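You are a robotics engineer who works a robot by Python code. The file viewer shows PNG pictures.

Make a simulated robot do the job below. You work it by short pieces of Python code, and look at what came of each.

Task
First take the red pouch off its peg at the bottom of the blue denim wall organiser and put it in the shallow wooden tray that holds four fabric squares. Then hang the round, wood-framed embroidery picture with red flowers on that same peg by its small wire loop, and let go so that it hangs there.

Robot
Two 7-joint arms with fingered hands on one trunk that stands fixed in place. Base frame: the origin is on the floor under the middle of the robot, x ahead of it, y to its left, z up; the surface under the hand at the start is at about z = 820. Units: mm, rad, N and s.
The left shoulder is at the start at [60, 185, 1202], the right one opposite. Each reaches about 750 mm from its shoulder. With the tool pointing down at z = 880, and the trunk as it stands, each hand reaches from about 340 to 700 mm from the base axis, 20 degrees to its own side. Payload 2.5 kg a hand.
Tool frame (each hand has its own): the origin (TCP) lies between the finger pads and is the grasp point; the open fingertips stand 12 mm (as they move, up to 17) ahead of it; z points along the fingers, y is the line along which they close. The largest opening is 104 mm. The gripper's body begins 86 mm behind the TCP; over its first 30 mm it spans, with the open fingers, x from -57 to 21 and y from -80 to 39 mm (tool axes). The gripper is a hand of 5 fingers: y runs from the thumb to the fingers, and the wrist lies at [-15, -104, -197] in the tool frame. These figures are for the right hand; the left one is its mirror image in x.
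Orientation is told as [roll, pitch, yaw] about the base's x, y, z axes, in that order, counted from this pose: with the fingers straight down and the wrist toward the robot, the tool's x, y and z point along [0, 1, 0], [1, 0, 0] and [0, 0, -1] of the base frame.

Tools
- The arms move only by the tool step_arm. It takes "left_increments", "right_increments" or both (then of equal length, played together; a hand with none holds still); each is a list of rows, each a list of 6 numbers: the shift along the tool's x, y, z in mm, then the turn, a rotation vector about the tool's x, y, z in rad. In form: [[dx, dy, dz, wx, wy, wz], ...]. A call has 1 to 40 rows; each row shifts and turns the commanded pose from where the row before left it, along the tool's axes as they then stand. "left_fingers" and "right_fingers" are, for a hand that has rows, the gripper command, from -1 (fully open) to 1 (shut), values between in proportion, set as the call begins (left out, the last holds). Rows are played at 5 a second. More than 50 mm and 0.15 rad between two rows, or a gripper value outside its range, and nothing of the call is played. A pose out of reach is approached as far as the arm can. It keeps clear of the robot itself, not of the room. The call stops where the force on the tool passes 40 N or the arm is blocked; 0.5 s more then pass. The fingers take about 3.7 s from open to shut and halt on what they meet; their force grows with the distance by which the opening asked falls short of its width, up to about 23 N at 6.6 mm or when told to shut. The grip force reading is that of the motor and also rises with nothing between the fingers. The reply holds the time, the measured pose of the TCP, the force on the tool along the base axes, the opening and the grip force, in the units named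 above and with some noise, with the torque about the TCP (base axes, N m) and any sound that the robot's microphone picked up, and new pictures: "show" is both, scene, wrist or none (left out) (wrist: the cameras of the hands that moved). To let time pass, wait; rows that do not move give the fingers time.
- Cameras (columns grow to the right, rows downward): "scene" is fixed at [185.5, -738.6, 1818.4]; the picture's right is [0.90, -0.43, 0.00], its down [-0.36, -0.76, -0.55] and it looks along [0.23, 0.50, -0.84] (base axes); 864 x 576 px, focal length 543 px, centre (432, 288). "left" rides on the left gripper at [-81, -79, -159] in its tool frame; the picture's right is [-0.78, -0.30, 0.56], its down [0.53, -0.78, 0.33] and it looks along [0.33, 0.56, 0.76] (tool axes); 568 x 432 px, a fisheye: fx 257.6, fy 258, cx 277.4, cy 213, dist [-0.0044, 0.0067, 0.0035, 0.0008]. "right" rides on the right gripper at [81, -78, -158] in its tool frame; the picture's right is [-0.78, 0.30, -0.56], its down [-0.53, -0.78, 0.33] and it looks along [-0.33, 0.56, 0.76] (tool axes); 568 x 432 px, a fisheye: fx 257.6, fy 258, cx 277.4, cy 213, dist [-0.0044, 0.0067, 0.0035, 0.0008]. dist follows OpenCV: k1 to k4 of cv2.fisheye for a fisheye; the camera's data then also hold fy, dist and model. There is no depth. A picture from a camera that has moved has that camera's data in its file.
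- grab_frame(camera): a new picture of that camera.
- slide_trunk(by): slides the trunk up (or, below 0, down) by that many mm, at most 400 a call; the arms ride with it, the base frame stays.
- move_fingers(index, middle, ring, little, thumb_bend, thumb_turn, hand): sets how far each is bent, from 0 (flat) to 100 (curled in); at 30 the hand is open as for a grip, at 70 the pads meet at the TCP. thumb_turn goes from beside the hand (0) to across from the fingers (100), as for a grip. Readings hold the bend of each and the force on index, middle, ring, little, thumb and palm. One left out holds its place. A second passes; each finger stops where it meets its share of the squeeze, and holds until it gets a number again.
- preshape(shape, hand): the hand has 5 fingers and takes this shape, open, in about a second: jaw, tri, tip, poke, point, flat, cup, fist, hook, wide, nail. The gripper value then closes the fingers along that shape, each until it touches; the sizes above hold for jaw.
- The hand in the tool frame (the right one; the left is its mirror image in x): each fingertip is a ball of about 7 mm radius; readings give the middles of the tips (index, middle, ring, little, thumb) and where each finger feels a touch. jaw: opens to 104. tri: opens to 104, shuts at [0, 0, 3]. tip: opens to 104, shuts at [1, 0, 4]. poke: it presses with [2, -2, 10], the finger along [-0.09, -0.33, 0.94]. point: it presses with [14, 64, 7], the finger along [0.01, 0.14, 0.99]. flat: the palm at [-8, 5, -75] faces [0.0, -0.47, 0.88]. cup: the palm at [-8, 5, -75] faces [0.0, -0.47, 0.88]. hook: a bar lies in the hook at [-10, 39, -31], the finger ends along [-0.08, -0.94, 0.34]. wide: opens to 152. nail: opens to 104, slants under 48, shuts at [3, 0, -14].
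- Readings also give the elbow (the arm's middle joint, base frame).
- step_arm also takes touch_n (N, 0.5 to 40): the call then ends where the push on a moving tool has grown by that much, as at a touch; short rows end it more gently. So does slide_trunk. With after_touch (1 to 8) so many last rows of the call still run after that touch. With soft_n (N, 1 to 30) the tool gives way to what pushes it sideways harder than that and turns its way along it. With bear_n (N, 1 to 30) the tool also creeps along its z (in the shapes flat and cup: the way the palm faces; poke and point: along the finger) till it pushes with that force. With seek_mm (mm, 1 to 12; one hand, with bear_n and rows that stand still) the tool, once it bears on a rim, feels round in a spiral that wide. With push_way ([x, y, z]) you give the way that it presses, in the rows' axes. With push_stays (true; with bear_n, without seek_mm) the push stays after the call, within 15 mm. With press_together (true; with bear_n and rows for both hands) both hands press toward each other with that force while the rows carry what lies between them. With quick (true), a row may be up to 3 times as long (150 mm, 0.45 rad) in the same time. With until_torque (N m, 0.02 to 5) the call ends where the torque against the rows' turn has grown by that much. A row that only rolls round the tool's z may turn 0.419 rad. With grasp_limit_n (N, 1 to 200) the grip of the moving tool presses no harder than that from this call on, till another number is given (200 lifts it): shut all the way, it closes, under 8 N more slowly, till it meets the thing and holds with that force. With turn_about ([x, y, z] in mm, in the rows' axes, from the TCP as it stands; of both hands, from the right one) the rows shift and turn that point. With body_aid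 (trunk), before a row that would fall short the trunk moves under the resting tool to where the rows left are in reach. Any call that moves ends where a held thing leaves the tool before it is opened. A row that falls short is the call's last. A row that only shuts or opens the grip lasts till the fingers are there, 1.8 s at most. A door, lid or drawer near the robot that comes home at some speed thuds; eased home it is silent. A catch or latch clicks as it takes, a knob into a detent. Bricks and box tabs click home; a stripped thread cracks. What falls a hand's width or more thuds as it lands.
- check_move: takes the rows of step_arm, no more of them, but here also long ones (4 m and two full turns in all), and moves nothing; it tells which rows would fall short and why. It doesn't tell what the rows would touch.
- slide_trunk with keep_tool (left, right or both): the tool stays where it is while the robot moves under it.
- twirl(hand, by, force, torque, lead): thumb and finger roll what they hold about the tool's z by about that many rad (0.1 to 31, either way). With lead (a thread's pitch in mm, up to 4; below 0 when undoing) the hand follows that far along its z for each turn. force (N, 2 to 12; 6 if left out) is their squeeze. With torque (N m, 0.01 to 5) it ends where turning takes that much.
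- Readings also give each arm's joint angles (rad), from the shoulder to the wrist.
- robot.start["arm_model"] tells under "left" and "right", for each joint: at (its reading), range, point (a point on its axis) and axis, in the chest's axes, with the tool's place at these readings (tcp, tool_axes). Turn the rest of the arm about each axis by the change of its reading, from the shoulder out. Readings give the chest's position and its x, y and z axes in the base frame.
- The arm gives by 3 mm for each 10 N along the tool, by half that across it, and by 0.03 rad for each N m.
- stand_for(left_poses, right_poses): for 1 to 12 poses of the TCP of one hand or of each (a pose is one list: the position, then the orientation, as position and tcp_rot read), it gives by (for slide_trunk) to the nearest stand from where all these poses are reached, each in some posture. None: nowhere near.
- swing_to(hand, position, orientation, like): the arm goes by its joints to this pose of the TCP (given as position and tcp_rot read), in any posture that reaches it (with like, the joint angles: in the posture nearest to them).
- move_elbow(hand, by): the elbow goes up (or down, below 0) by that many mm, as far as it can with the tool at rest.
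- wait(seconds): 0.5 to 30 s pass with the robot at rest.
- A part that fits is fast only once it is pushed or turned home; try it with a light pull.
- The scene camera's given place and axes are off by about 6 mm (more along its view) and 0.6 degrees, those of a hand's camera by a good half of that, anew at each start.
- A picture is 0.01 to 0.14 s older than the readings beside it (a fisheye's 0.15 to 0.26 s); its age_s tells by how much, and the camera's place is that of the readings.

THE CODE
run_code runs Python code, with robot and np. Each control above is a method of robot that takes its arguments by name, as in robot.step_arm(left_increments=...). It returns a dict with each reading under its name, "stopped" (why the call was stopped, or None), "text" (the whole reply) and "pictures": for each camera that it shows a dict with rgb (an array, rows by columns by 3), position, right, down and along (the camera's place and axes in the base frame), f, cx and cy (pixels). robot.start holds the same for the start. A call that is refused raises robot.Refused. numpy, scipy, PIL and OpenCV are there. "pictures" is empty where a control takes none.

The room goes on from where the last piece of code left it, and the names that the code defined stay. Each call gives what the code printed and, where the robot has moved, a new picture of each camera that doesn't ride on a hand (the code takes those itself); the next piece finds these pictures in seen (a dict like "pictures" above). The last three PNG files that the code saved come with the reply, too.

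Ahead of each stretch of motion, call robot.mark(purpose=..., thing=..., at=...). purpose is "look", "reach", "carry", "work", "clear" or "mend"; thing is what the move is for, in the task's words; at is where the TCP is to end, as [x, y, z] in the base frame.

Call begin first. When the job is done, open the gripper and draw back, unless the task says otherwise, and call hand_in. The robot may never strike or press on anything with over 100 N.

Request:
begin()

```text
The code runs in /workdir/runs/start0.
clock: 0.0
left_position: [382.6, -17.4, 1309.4]
left_tcp_rot: [0.003, 0.002, 0.0]
left_ft_force: [-0.2, -0.3, 0.1]
left_moment: [0.02, -0.03, 0.0]
left_finger_gap: 103.7
left_grasp_force: 0.0
left_shape: jaw
left_bend: [30.0, 30.0, 30.0, 30.0, 30.0, 97.0]
left_finger forces: [0.0, 0.0, 0.1, 0.0, 0.0, 0.0]
left_fingertips: [[-6.7, 58.5, 3.1], [10.1, 58.2, 4.2], [28.7, 60.0, -0.3], [43.5, 56.5, -19.2], [0.7, -59.5, 1.8]]
left_joint angles: [2.353, 0.23, -1.326, 1.471, 1.679, -1.855, 1.272]
left_elbow: [244.8, 228.7, 1395.3]
right_position: [358.9, -310.2, 1241.1]
right_tcp_rot: [0.0, 0.0, 0.0]
right_ft_force: [-0.1, -0.2, 0.3]
right_moment: [0.01, 0.02, 0.01]
right_finger_gap: 103.6
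right_grasp_force: 0.0
right_shape: jaw
right_bend: [30.0, 30.0, 30.0, 30.0, 30.0, 97.0]
right_finger forces: [0.1, 0.0, 0.0, 0.0, 0.1, 0.1]
right_fingertips: [[6.6, 58.1, 2.4], [-10.3, 59.0, 4.7], [-28.0, 58.9, 0.1], [-42.2, 56.8, -19.0], [-0.7, -59.9, 1.7]]
right_joint angles: [0.34, 2.121, 0.239, 1.922, 2.037, -1.3, 0.436]
right_elbow: [28.4, -411.8, 1343.8]
trunk travel left (down, up): [-757.0, 93.0]
chest position: [3.2, -2.6, 1201.5]
chest axes: [[1.0, 0.0002, -0.0025], [-0.0002, 1.0, 0.0017], [0.0025, -0.0017, 1.0]]
at 0 s; pictures: scene
```

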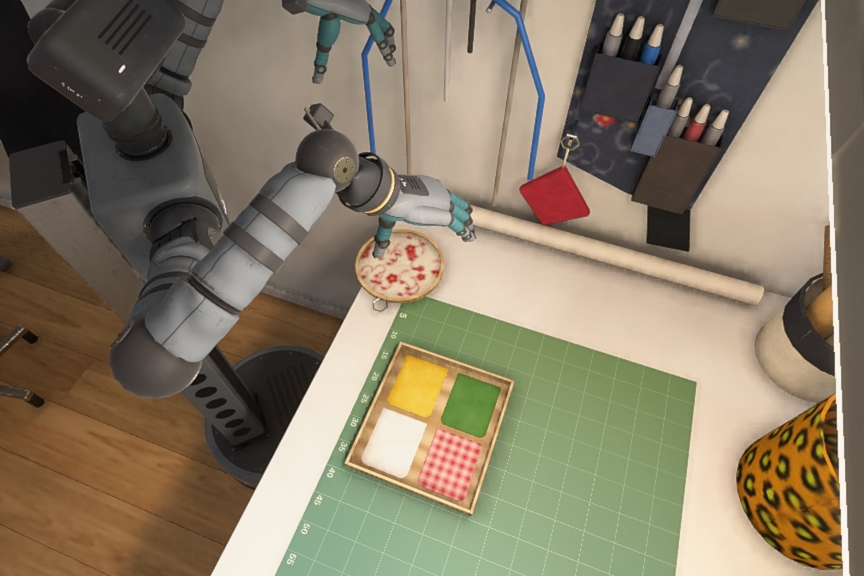

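```python
from PIL import Image
import cv2
print(robot.start.keys())
print(robot.start['arm_model'])
pics={}
for c in ['scene','left','right']:
    r=robot.grab_frame(camera=c)
    p=r['pictures'][c]; pics[c]=p
    print(c,{k:v for k,v in p.items() if k!='rgb'})
    im=Image.fromarray(p['rgb']); im=im.resize((im.width*2,im.height*2),Image.LANCZOS); im.save(c+'0.png')
```

```text
dict_keys(['stopped', 'text', 'clock', 'left_position', 'left_tcp_rot', 'left_ft_force', 'left_moment', 'left_finger_gap', 'left_grasp_force', 'left_shape', 'left_bend', 'left_finger forces', 'left_fingertips', 'left_joint angles', 'left_elbow', 'right_position', 'right_tcp_rot', 'right_ft_force', 'right_moment', 'right_finger_gap', 'right_grasp_force', 'right_shape', 'right_bend', 'right_finger forces', 'right_fingertips', 'right_joint angles', 'right_elbow', 'trunk travel left (down, up)', 'chest position', 'chest axes', 'pictures', 'arm_model'])
{'left': {'at': [2.35323, 0.23003, -1.3268, 1.47096, 1.67901, -1.85546, 1.27235], 'range': [[-1.15192, 2.96706], [-0.40143, 2.56563], [-2.56563, 2.56563], [0.03491, 2.51327], [-2.86234, 2.86234], [-2.00713, 2.00713], [-3.00197, 3.00197]], 'point': [[56.9, 126.8, -0.1], [56.9, 187.0, -0.2], [112.7, 205.6, 55.5], [242.6, 230.0, 192.1], [260.8, 161.6, 237.4], [270.2, 2.6, 306.0], [303.5, 2.6, 262.2]], 'axis': [[0.0, -1.0, 0.0017], [-0.7068, 0.0012, 0.7074], [-0.6888, -0.2291, -0.6878], [0.7249, -0.2363, -0.6471], [-0.0545, 0.9167, -0.3957], [-0.761, -0.2947, -0.5779], [-0.6051, 0.0014, 0.7961]], 'slides': [False, False, False, False, False, False, False], 'tcp': [375.5, -12.7, 109.2], 'tool_axes': [[0.0003, 1.0, -0.0015], [1.0, -0.0003, 0.0041], [0.0041, -0.0015, -1.0]]}, 'right': {'at': [0.34051, 2.12145, 0.23981, 1.92108, 2.03645, -1.30097, 0.43633], 'range':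 [[-1.15192, 2.96706], [-0.40143, 2.56563], [-2.56563, 2.56563], [0.03491, 2.51327], [-2.86234, 2.86234], [-2.00713, 2.00713], [-3.00197, 3.00197]], 'point': [[56.9, -122.8, 0.3], [56.9, -183.0, 0.4], [42.7, -252.0, 40.4], [26.3, -410.4, 144.2], [98.7, -392.1, 182.8], [247.0, -321.0, 237.6], [280.4, -321.2, 193.9]], 'axis': [[0.0, -1.0, 0.0017], [-0.9417, -0.0006, -0.3364], [-0.176, -0.8514, 0.4942], [-0.5021, 0.5094, 0.6988], [0.8557, 0.4097, 0.3162], [0.3373, -0.9049, 0.2596], [0.6064, -0.0021, -0.7952]], 'slides': [False, False, False, False, False, False, False], 'tcp': [352.6, -306.6, 40.9], 'tool_axes': [[-0.0014, 1.0, -0.0037], [1.0, 0.0014, 0.0057], [0.0057, -0.0037, -1.0]]}}
scene {'position': array([ 185.5, -738.6, 1818.4]), 'right': array([ 0.9048, -0.4259,  0.    ]), 'down': array([-0.3563, -0.7568, -0.548 ]), 'along': array([ 0.2334,  0.4958, -0.8365]), 'f': 542.8, 'cx': 432.0, 'cy': 288.0, 'age_s': 0.042}
left {'position': array([ 304.1,  -98.2, 1468. ]), 'right': array([-0.2955, -0.7757, -0.5578]), 'down': array([-0.7776,  0.5344, -0.3313]), 'along': array([ 0.5551,  0.3358, -0.761 ]), 'f': 257.6, 'cx': 277.4, 'cy': 213.0, 'fy': 258.0, 'dist': array([-0.0044,  0.0067,  0.0035,  0.0008]), 'model': 'fisheye', 'age_s': 0.205}
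right {'position': array([ 280.2, -231.2, 1399.9]), 'right': array([ 0.2978, -0.7763,  0.5556]), 'down': array([-0.7769, -0.5354, -0.3315]), 'along': array([ 0.5547, -0.3329, -0.7626]), 'f': 257.6, 'cx': 277.4, 'cy': 213.0, 'fy': 258.0, 'dist': array([-0.0044,  0.0067,  0.0035,  0.0008]), 'model': 'fisheye', 'age_s': 0.244}
at 0 s; pictures: scene0.png, left0.png, right0.png
```

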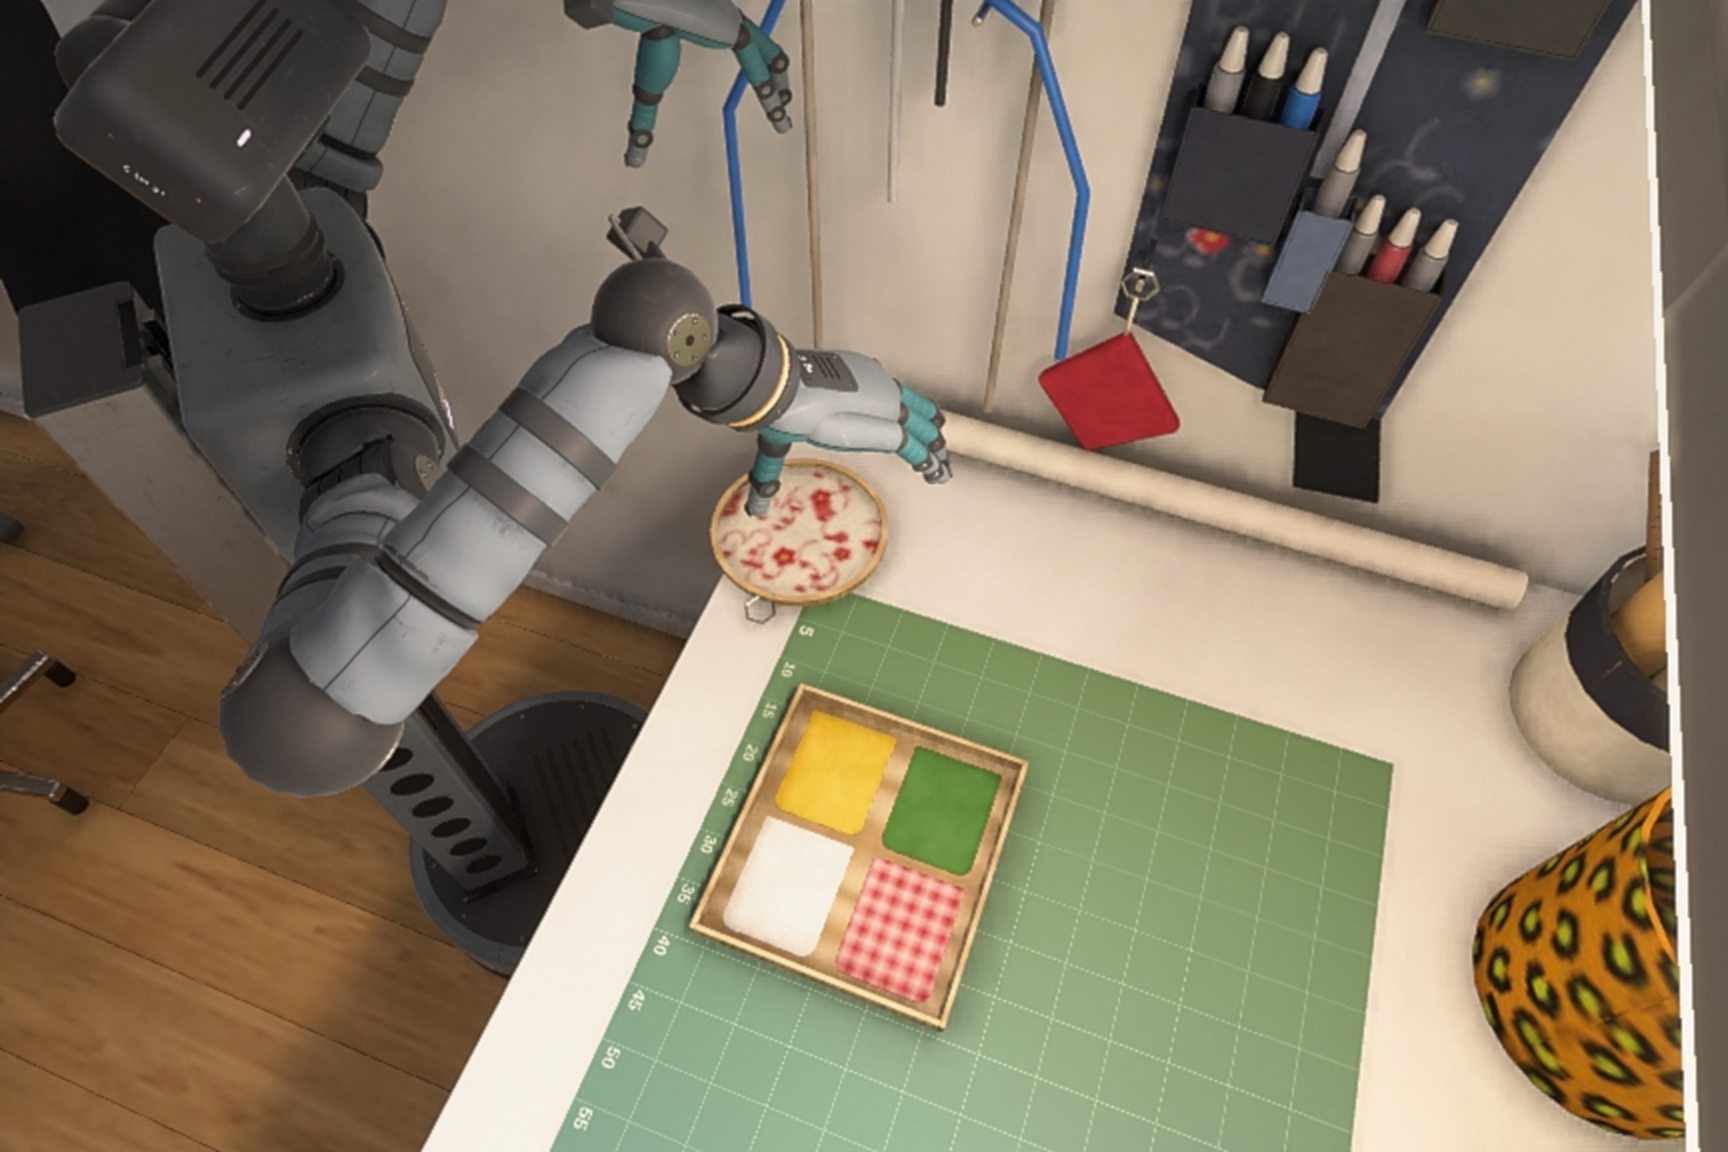

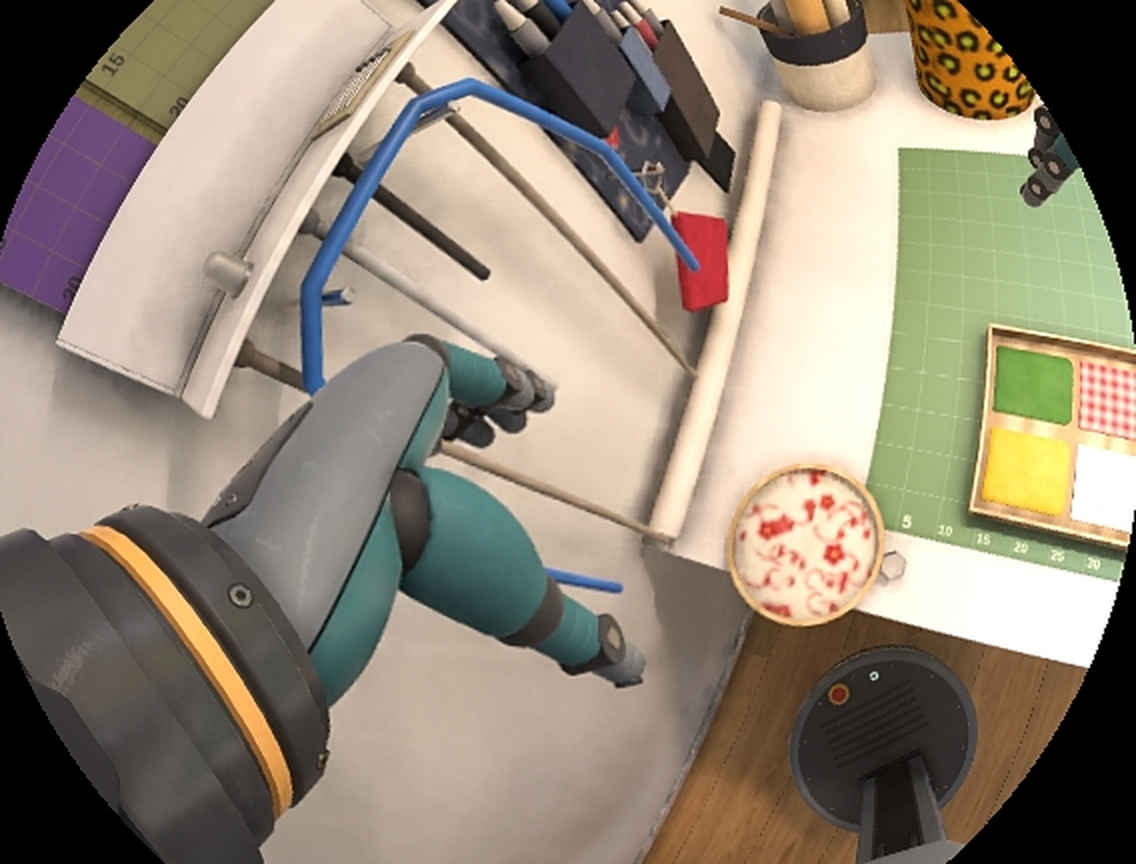

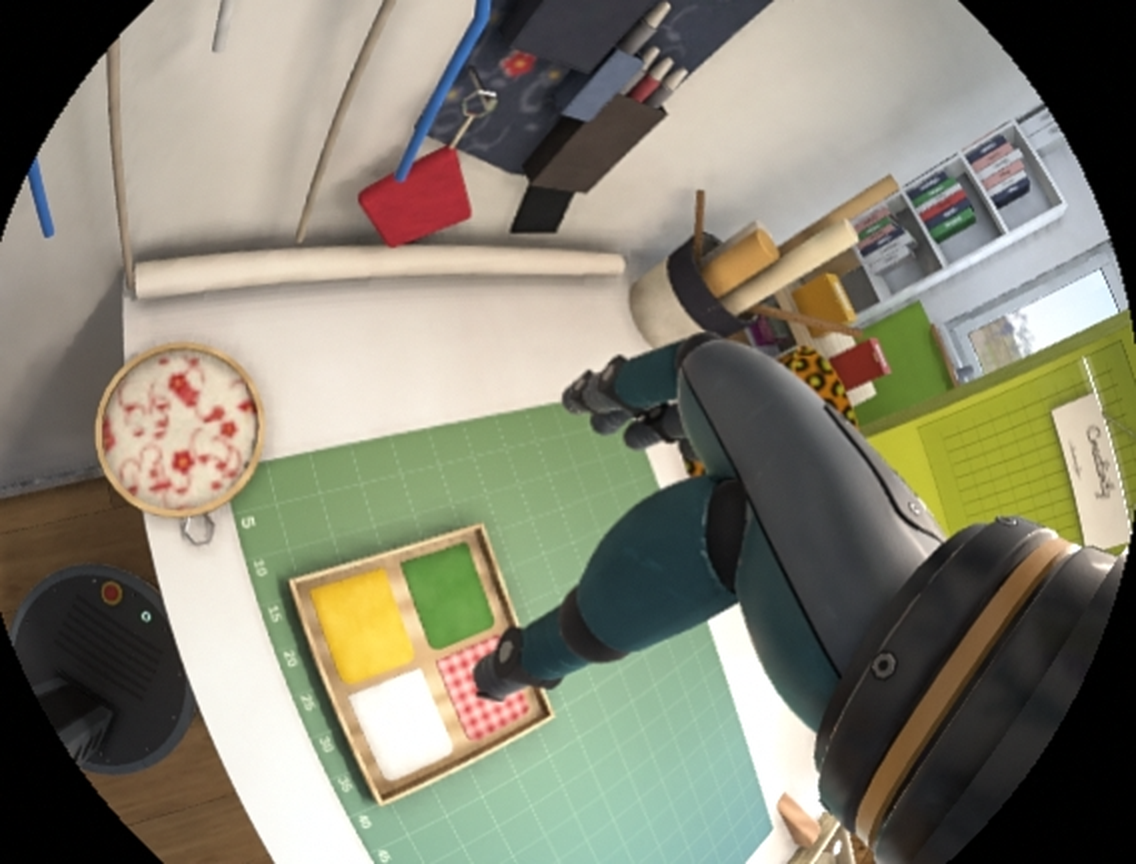

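```python
from scipy.spatial.transform import Rotation as Rot
from PIL import ImageDraw
np.set_printoptions(precision=3,suppress=True,linewidth=160)
def ray(p,u,v):
    if p.get('model')=='fisheye':
        x=(u-p['cx'])/p['f']; y=(v-p['cy'])/p['fy']; rd=np.hypot(x,y); th=rd; k=p['dist']
        for i in range(20):
            g=th*(1+k[0]*th**2+k[1]*th**4+k[2]*th**6+k[3]*th**8)-rd
            dg=1+3*k[0]*th**2+5*k[1]*th**4+7*k[2]*th**6+9*k[3]*th**8
            th-=g/dg
        d=np.array([x/rd*np.sin(th),y/rd*np.sin(th),np.cos(th)])
    else:
        d=np.array([(u-p['cx'])/p['f'],(v-p['cy'])/p['f'],1.])
    D=d[0]*p['right']+d[1]*p['down']+d[2]*p['along']
    return np.array(p['position'],float),D/np.linalg.norm(D)
def proj(p,P):
    P=np.array(P,float)-p['position']; x,y,z=P@p['right'],P@p['down'],P@p['along']
    if p.get('model')=='fisheye':
        r=np.hypot(x,y); th=np.arctan2(r,z); k=p['dist']
        td=th*(1+k[0]*th**2+k[1]*th**4+k[2]*th**6+k[3]*th**8)
        return np.stack([p['cx']+p['f']*td*x/r,p['cy']+p['fy']*td*y/r],-1)
    return np.stack([p['cx']+p['f']*x/z,p['cy']+p['f']*y/z],-1)
def tri(obs,verbose=True):
    A=np.zeros((3,3));b=np.zeros(3)
    for p,u,v in obs:
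        o,d=ray(p,u,v); M=np.eye(3)-np.outer(d,d); A+=M;b+=M@o
    X=np.linalg.solve(A,b)
    res=[]
    for p,u,v in obs:
        o,d=ray(p,u,v); w=X-o; res.append(round(float(np.linalg.norm(w-d*(w@d))),1))
    return X,res
def onz(p,u,v,z):
    o,d=ray(p,u,v); return o+d*(z-o[2])/d[2]
def onplane(p,u,v,P0,n):
    o,d=ray(p,u,v); return o+d*((np.array(P0)-o)@n)/(d@n)
def crop(p,box,s,name,marks=None,grid=10):
    x0,y0,x1,y1=box
    im=Image.fromarray(p['rgb']).crop(box).resize(((x1-x0)*s,(y1-y0)*s),Image.BICUBIC)
    d=ImageDraw.Draw(im)
    # pixel centre convention: pixel i has centre i
    for x in range((x0//grid+1)*grid,x1,grid):
        X=(x-x0+0.5)*s; d.line([X,0,X,8],fill=(255,255,0)); d.text((X+2,8),str(x),fill=(0,255,255))
    for y in range((y0//grid+1)*grid,y1,grid):
        Y=(y-y0+0.5)*s; d.line([0,Y,8,Y],fill=(255,255,0)); d.text((10,Y-5),str(y),fill=(0,255,255))
    if marks is not None:
        for u,v in marks:
            X=(u-x0+.5)*s;Y=(v-y0+.5)*s; d.ellipse([X-2,Y-2,X+2,Y+2],fill=(0,255,0))
    im.save(name)
def avg(cam,n=4):
    ps=[robot.grab_frame(camera=cam)['pictures'][cam] for i in range(n)]
    p=dict(ps[-1]); p['rgb']=np.mean([q['rgb'].astype(float) for q in ps],0).round().astype(np.uint8); return p
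P0={c:avg(c,6) for c in ['scene','left','right']}
crop(P0['scene'],(505,115,625,235),8,'a.png')
crop(P0['left'],(290,60,390,165),9,'b.png')
crop(P0['right'],(165,20,275,130),9,'c.png')
```

```text
at 0 s; pictures: a.png, b.png, c.png
```

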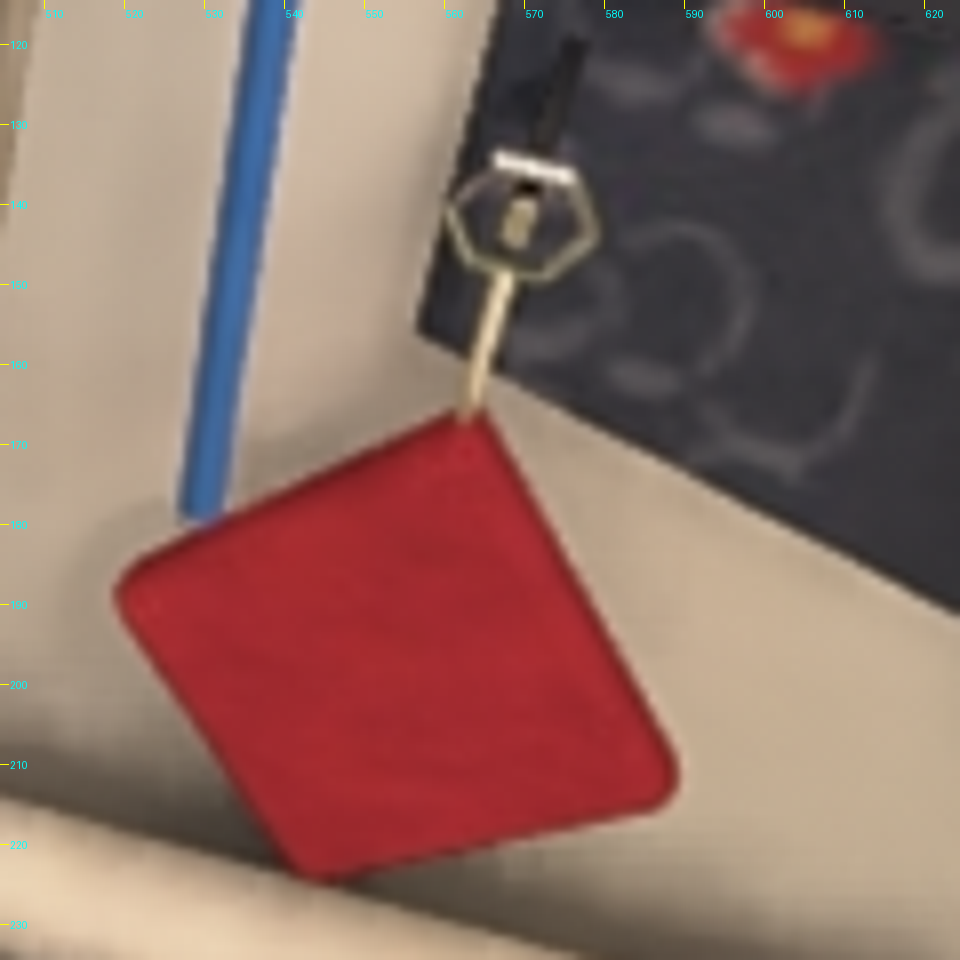

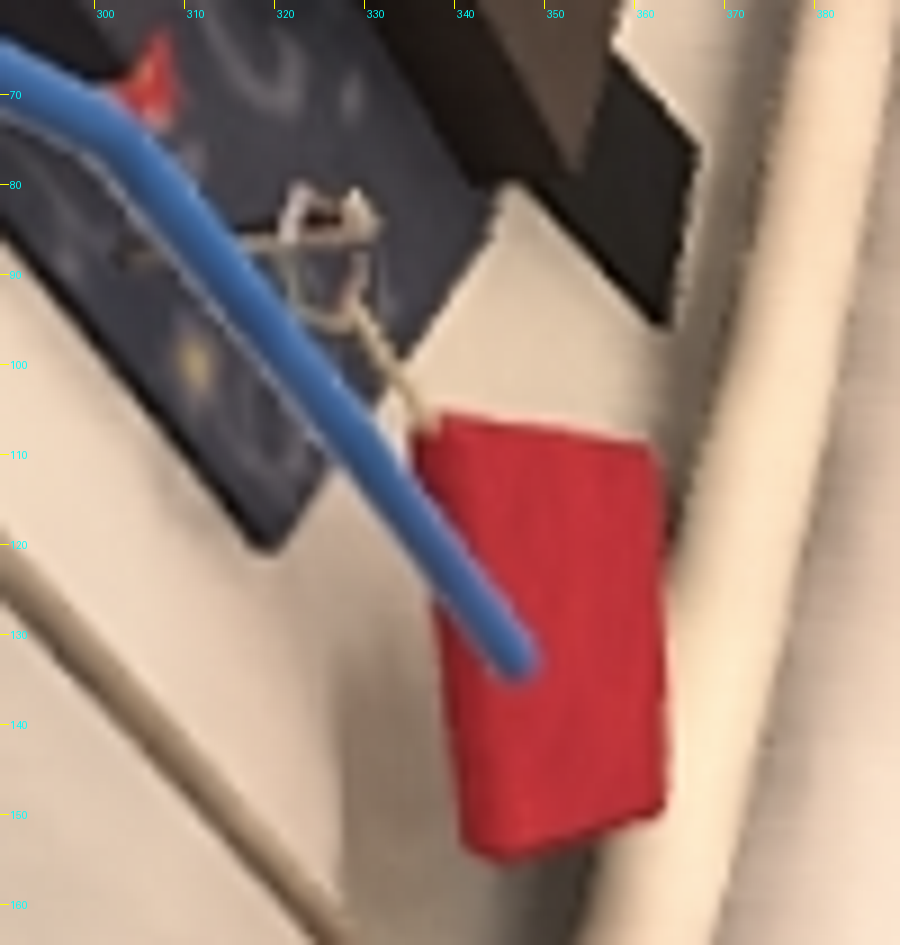

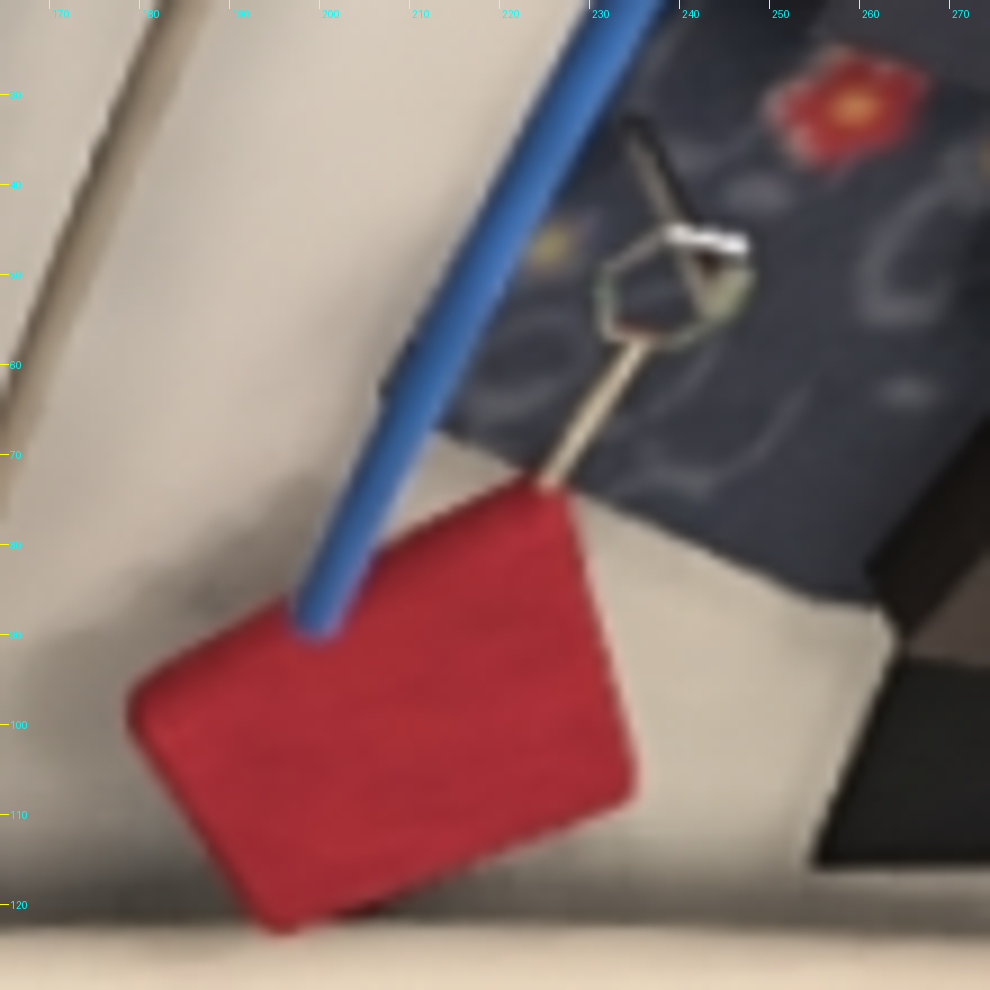

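```python
S,L,R=P0['scene'],P0['left'],P0['right']
def T(name,s=None,l=None,r=None):
    obs=[(p,*uv) for p,uv in ((S,s),(L,l),(R,r)) if uv is not None]
    X,res=tri(obs); print(name,X.round(1),res); return X
T('looptop',(571,135.3),(322,83),(243,46))
T('loopbot',(567.5,148.7),(329,93.5),(235.6,57.3))
T('stem bottom',(563,166.5),(337,107),(225,73.3))
T('peg root',(576.3,120),(304,88),(234.5,33))
T('peg tip',(568.8,143.5),(330.5,85),(244.5,53.5))
T('pouch left',(519,189.5),(345,155),(179,99.5))
T('pouch right',(589,212.5),(362,109.5),(235,107))
T('pouch bottom',(543,224.5),(363,149.5),(195.5,123))
T('blue end',(529.5,178.5),(347,133.5),(199.5,89))
T('flower',(605,118.5),(305.5,68.5),(259.3,31))
T('org corner',(556.5,156),(319,121),(207,64))
T('tray c1',(400.5,343),(485.5,255),(144.5,290.5))
T('tray c2',(513.5,381),(494,162),(241,262))
T('tray c3',(472,513.5),None,(276,357.5))
T('tray c4',(345,463.5),None,(189.5,401))
T('mat corner',(696,381.7),(449,74),None)
crop(S,(345,220,455,320),9,'a.png')
crop(L,(355,222,465,322),9,'b.png')
crop(R,(35,165,145,280),8,'c.png')
```

```text
looptop [ 740.1 -149.7 1149.2] [0.6, 0.7, 1.2]
loopbot [ 740.3 -149.8 1117.2] [0.6, 1.5, 1.6]
stem bottom [ 742.6 -148.6 1069.2] [0.6, 0.8, 0.5]
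peg root [ 775.4 -113.8 1143.2] [1.4, 2.9, 2.8]
peg tip [ 729.4 -161.3 1142.5] [0.5, 2.0, 1.6]
pouch left [686.7 -98.  981.8] [1.4, 1.4, 1.4]
pouch right [ 789.3 -207.6  970.4] [3.1, 2.2, 1.2]
pouch bottom [ 730.8 -148.6  900.4] [1.4, 0.5, 0.9]
blue end [ 682.8 -129.7 1044.4] [1.3, 0.8, 0.5]
flower [ 812.  -146.9 1160.2] [1.4, 3.9, 4.4]
org corner [ 767.1  -96.3 1043.7] [0.7, 0.5, 1.2]
tray c1 [ 337.1 -258.5  853.9] [4.9, 0.5, 5.2]
tray c2 [ 503.9 -425.4  850.3] [2.4, 3.1, 5.3]
tray c3 [ 319.8 -602.7  855.9] [3.2, 3.2]
tray c4 [ 157.3 -435.1  858.1] [3.0, 3.0]
mat corner [ 842.3 -569.1  822. ] [1.6, 1.6]
at 0 s; pictures: a.png, b.png, c.png
```

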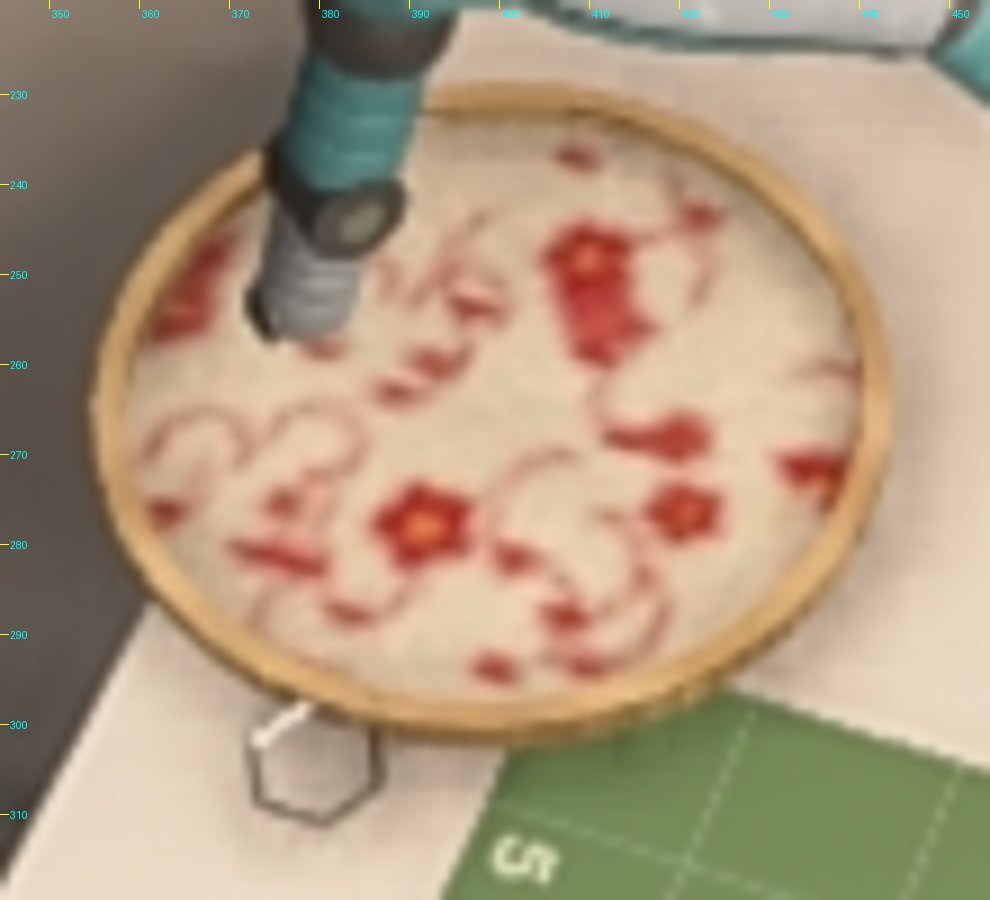

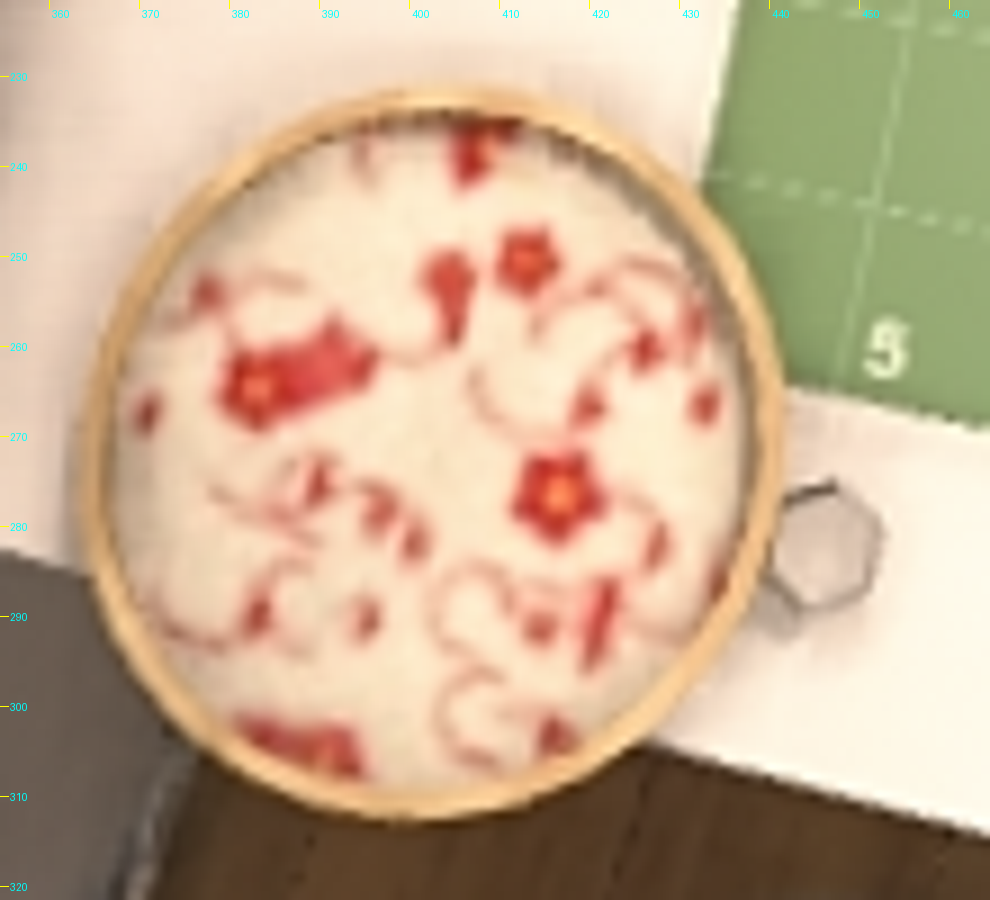

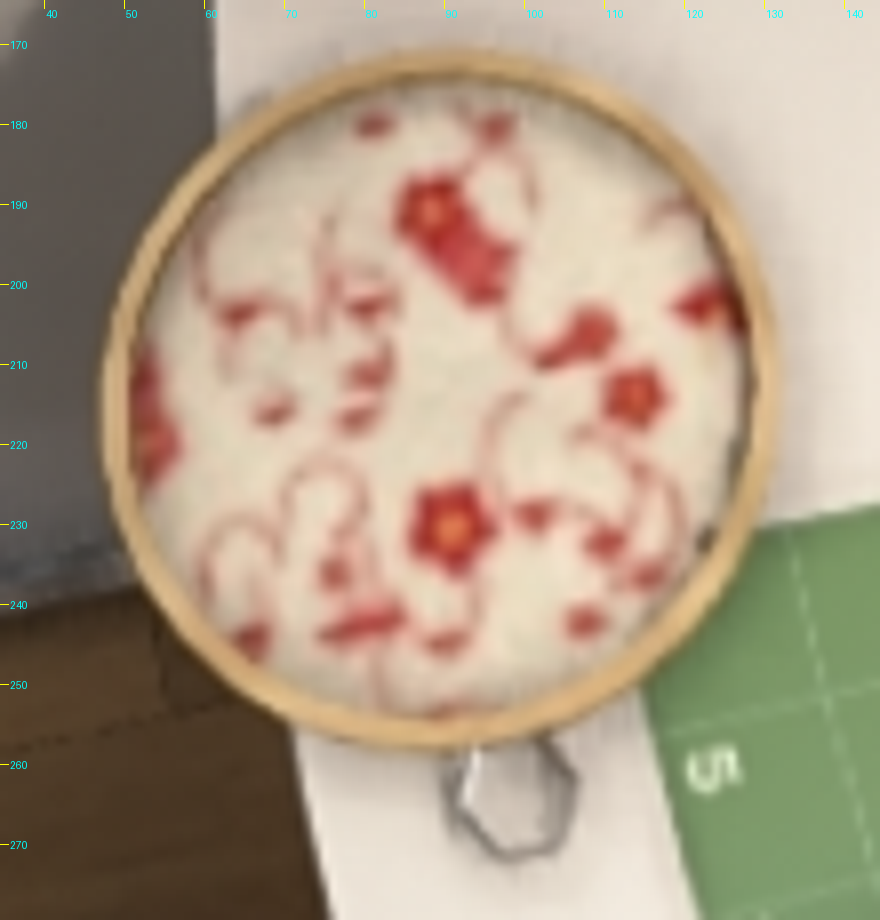

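```python
T('fl1',(391.5,278),(416.2,276.5),(90.8,230.5))
T('fl2',(420.5,276.3),(413,250.3),(113.8,214))
T('fl3',(409.7,248.3),(383,264.3),(88.5,190.7))
T('dot',(408.5,237),(371,267.5),(81,180))
T('dot2',(399.5,293.8),(432.8,266.5),(107.5,242.2))
T('dot3',(363,276.5),(416,303),(66,244.3))
T('loop v1',(372.5,302),(444,289.5),(91.5,266))
T('loop v2',(373.5,309),(451,287.5),(96.5,271.5))
T('loop v3',(380.5,311.3),(452.5,280.5),(103.5,270))
T('loop v4',(386.8,307),(447,275.3),(106,262.5))
for n,p,uvs in (('S',S,[(355,265),(400,229),(444,262),(398,301.5)]),('L',L,[(363.5,272),(403,231.3),(442,270),(401,312.7)]),('R',R,[(47,215),(90,170.3),(132,212),(89,258.5)])):
    print(n,[onz(p,u,v,838).round(0) for u,v in uvs])
print('table edge')
for p,uvs in ((S,[(361,287),(300,407),(212,574)]),(L,[(356,283),(364,285.5),(428,304.5),(464,314),(540,332)]),(R,[(61,166),(61.5,181),(71.5,256),(76,279),(136,428)])):
    print([onz(p,u,v,820).round(0) for u,v in uvs])
T('roll end near',(470,214),(333,268),(68.5,140))
T('roll end far',(760,295),(385,51),(311,132))
```

```text
fl1 [386.3 -93.2 832.5] [4.9, 1.1, 5.9]
fl2 [ 446.2 -116.3  832.2] [4.5, 0.9, 5.4]
fl3 [456.4 -33.9 830.1] [4.7, 0.7, 5.3]
dot [466.1  -2.8 830.4] [5.8, 0.9, 5.3]
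dot2 [ 385.6 -139.3  834.1] [4.7, 1.0, 5.7]
dot3 [330.2 -64.7 836.8] [5.1, 1.3, 6.3]
loop v1 [ 324.  -137.   840.3] [5.3, 1.3, 6.4]
loop v2 [ 319.7 -152.8  839.3] [5.2, 0.7, 6.0]
loop v3 [ 331.2 -163.7  837.8] [5.1, 1.4, 6.5]
loop v4 [ 348.  -159.   835.5] [4.6, 2.2, 6.7]
S [array([330., -29., 838.]), array([462.,  23., 838.]), array([ 513., -106.,  838.]), array([ 379., -158.,  838.])]
L [array([463.,  17., 838.]), array([ 501., -119.,  838.]), array([ 367., -154.,  838.]), array([328., -23., 838.])]
R [array([349.,  10., 838.]), array([490.,  -7., 838.]), array([ 467., -150.,  838.]), array([ 328., -124.,  838.])]
table edge
[array([324., -78., 820.]), array([ 118., -286.,  820.]), array([ -99., -499.,  820.])]
[array([452.,  51., 820.]), array([435.,  35., 820.]), array([314., -88., 820.]), array([ 250., -154.,  820.]), array([ 108., -298.,  820.])]
[array([461.,  68., 820.]), array([433.,  41., 820.]), array([312., -84., 820.]), array([ 276., -118.,  820.]), array([  39., -359.,  820.])]
roll end near [610. 132. 697.] [89.4, 47.3, 52.9]
roll end far [1077.7 -475.7  855.3] [5.1, 5.9, 3.0]
at 0 s; pictures: none, as the robot has not moved
```

```python
crop(S,(340,0,760,260),3,'a.png',grid=20)
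crop(L,(90,0,400,320),4,'b.png',grid=20)
crop(R,(0,0,360,170),4,'c.png',grid=20)
```

```text
at 0 s; pictures: a.png, b.png, c.png
```

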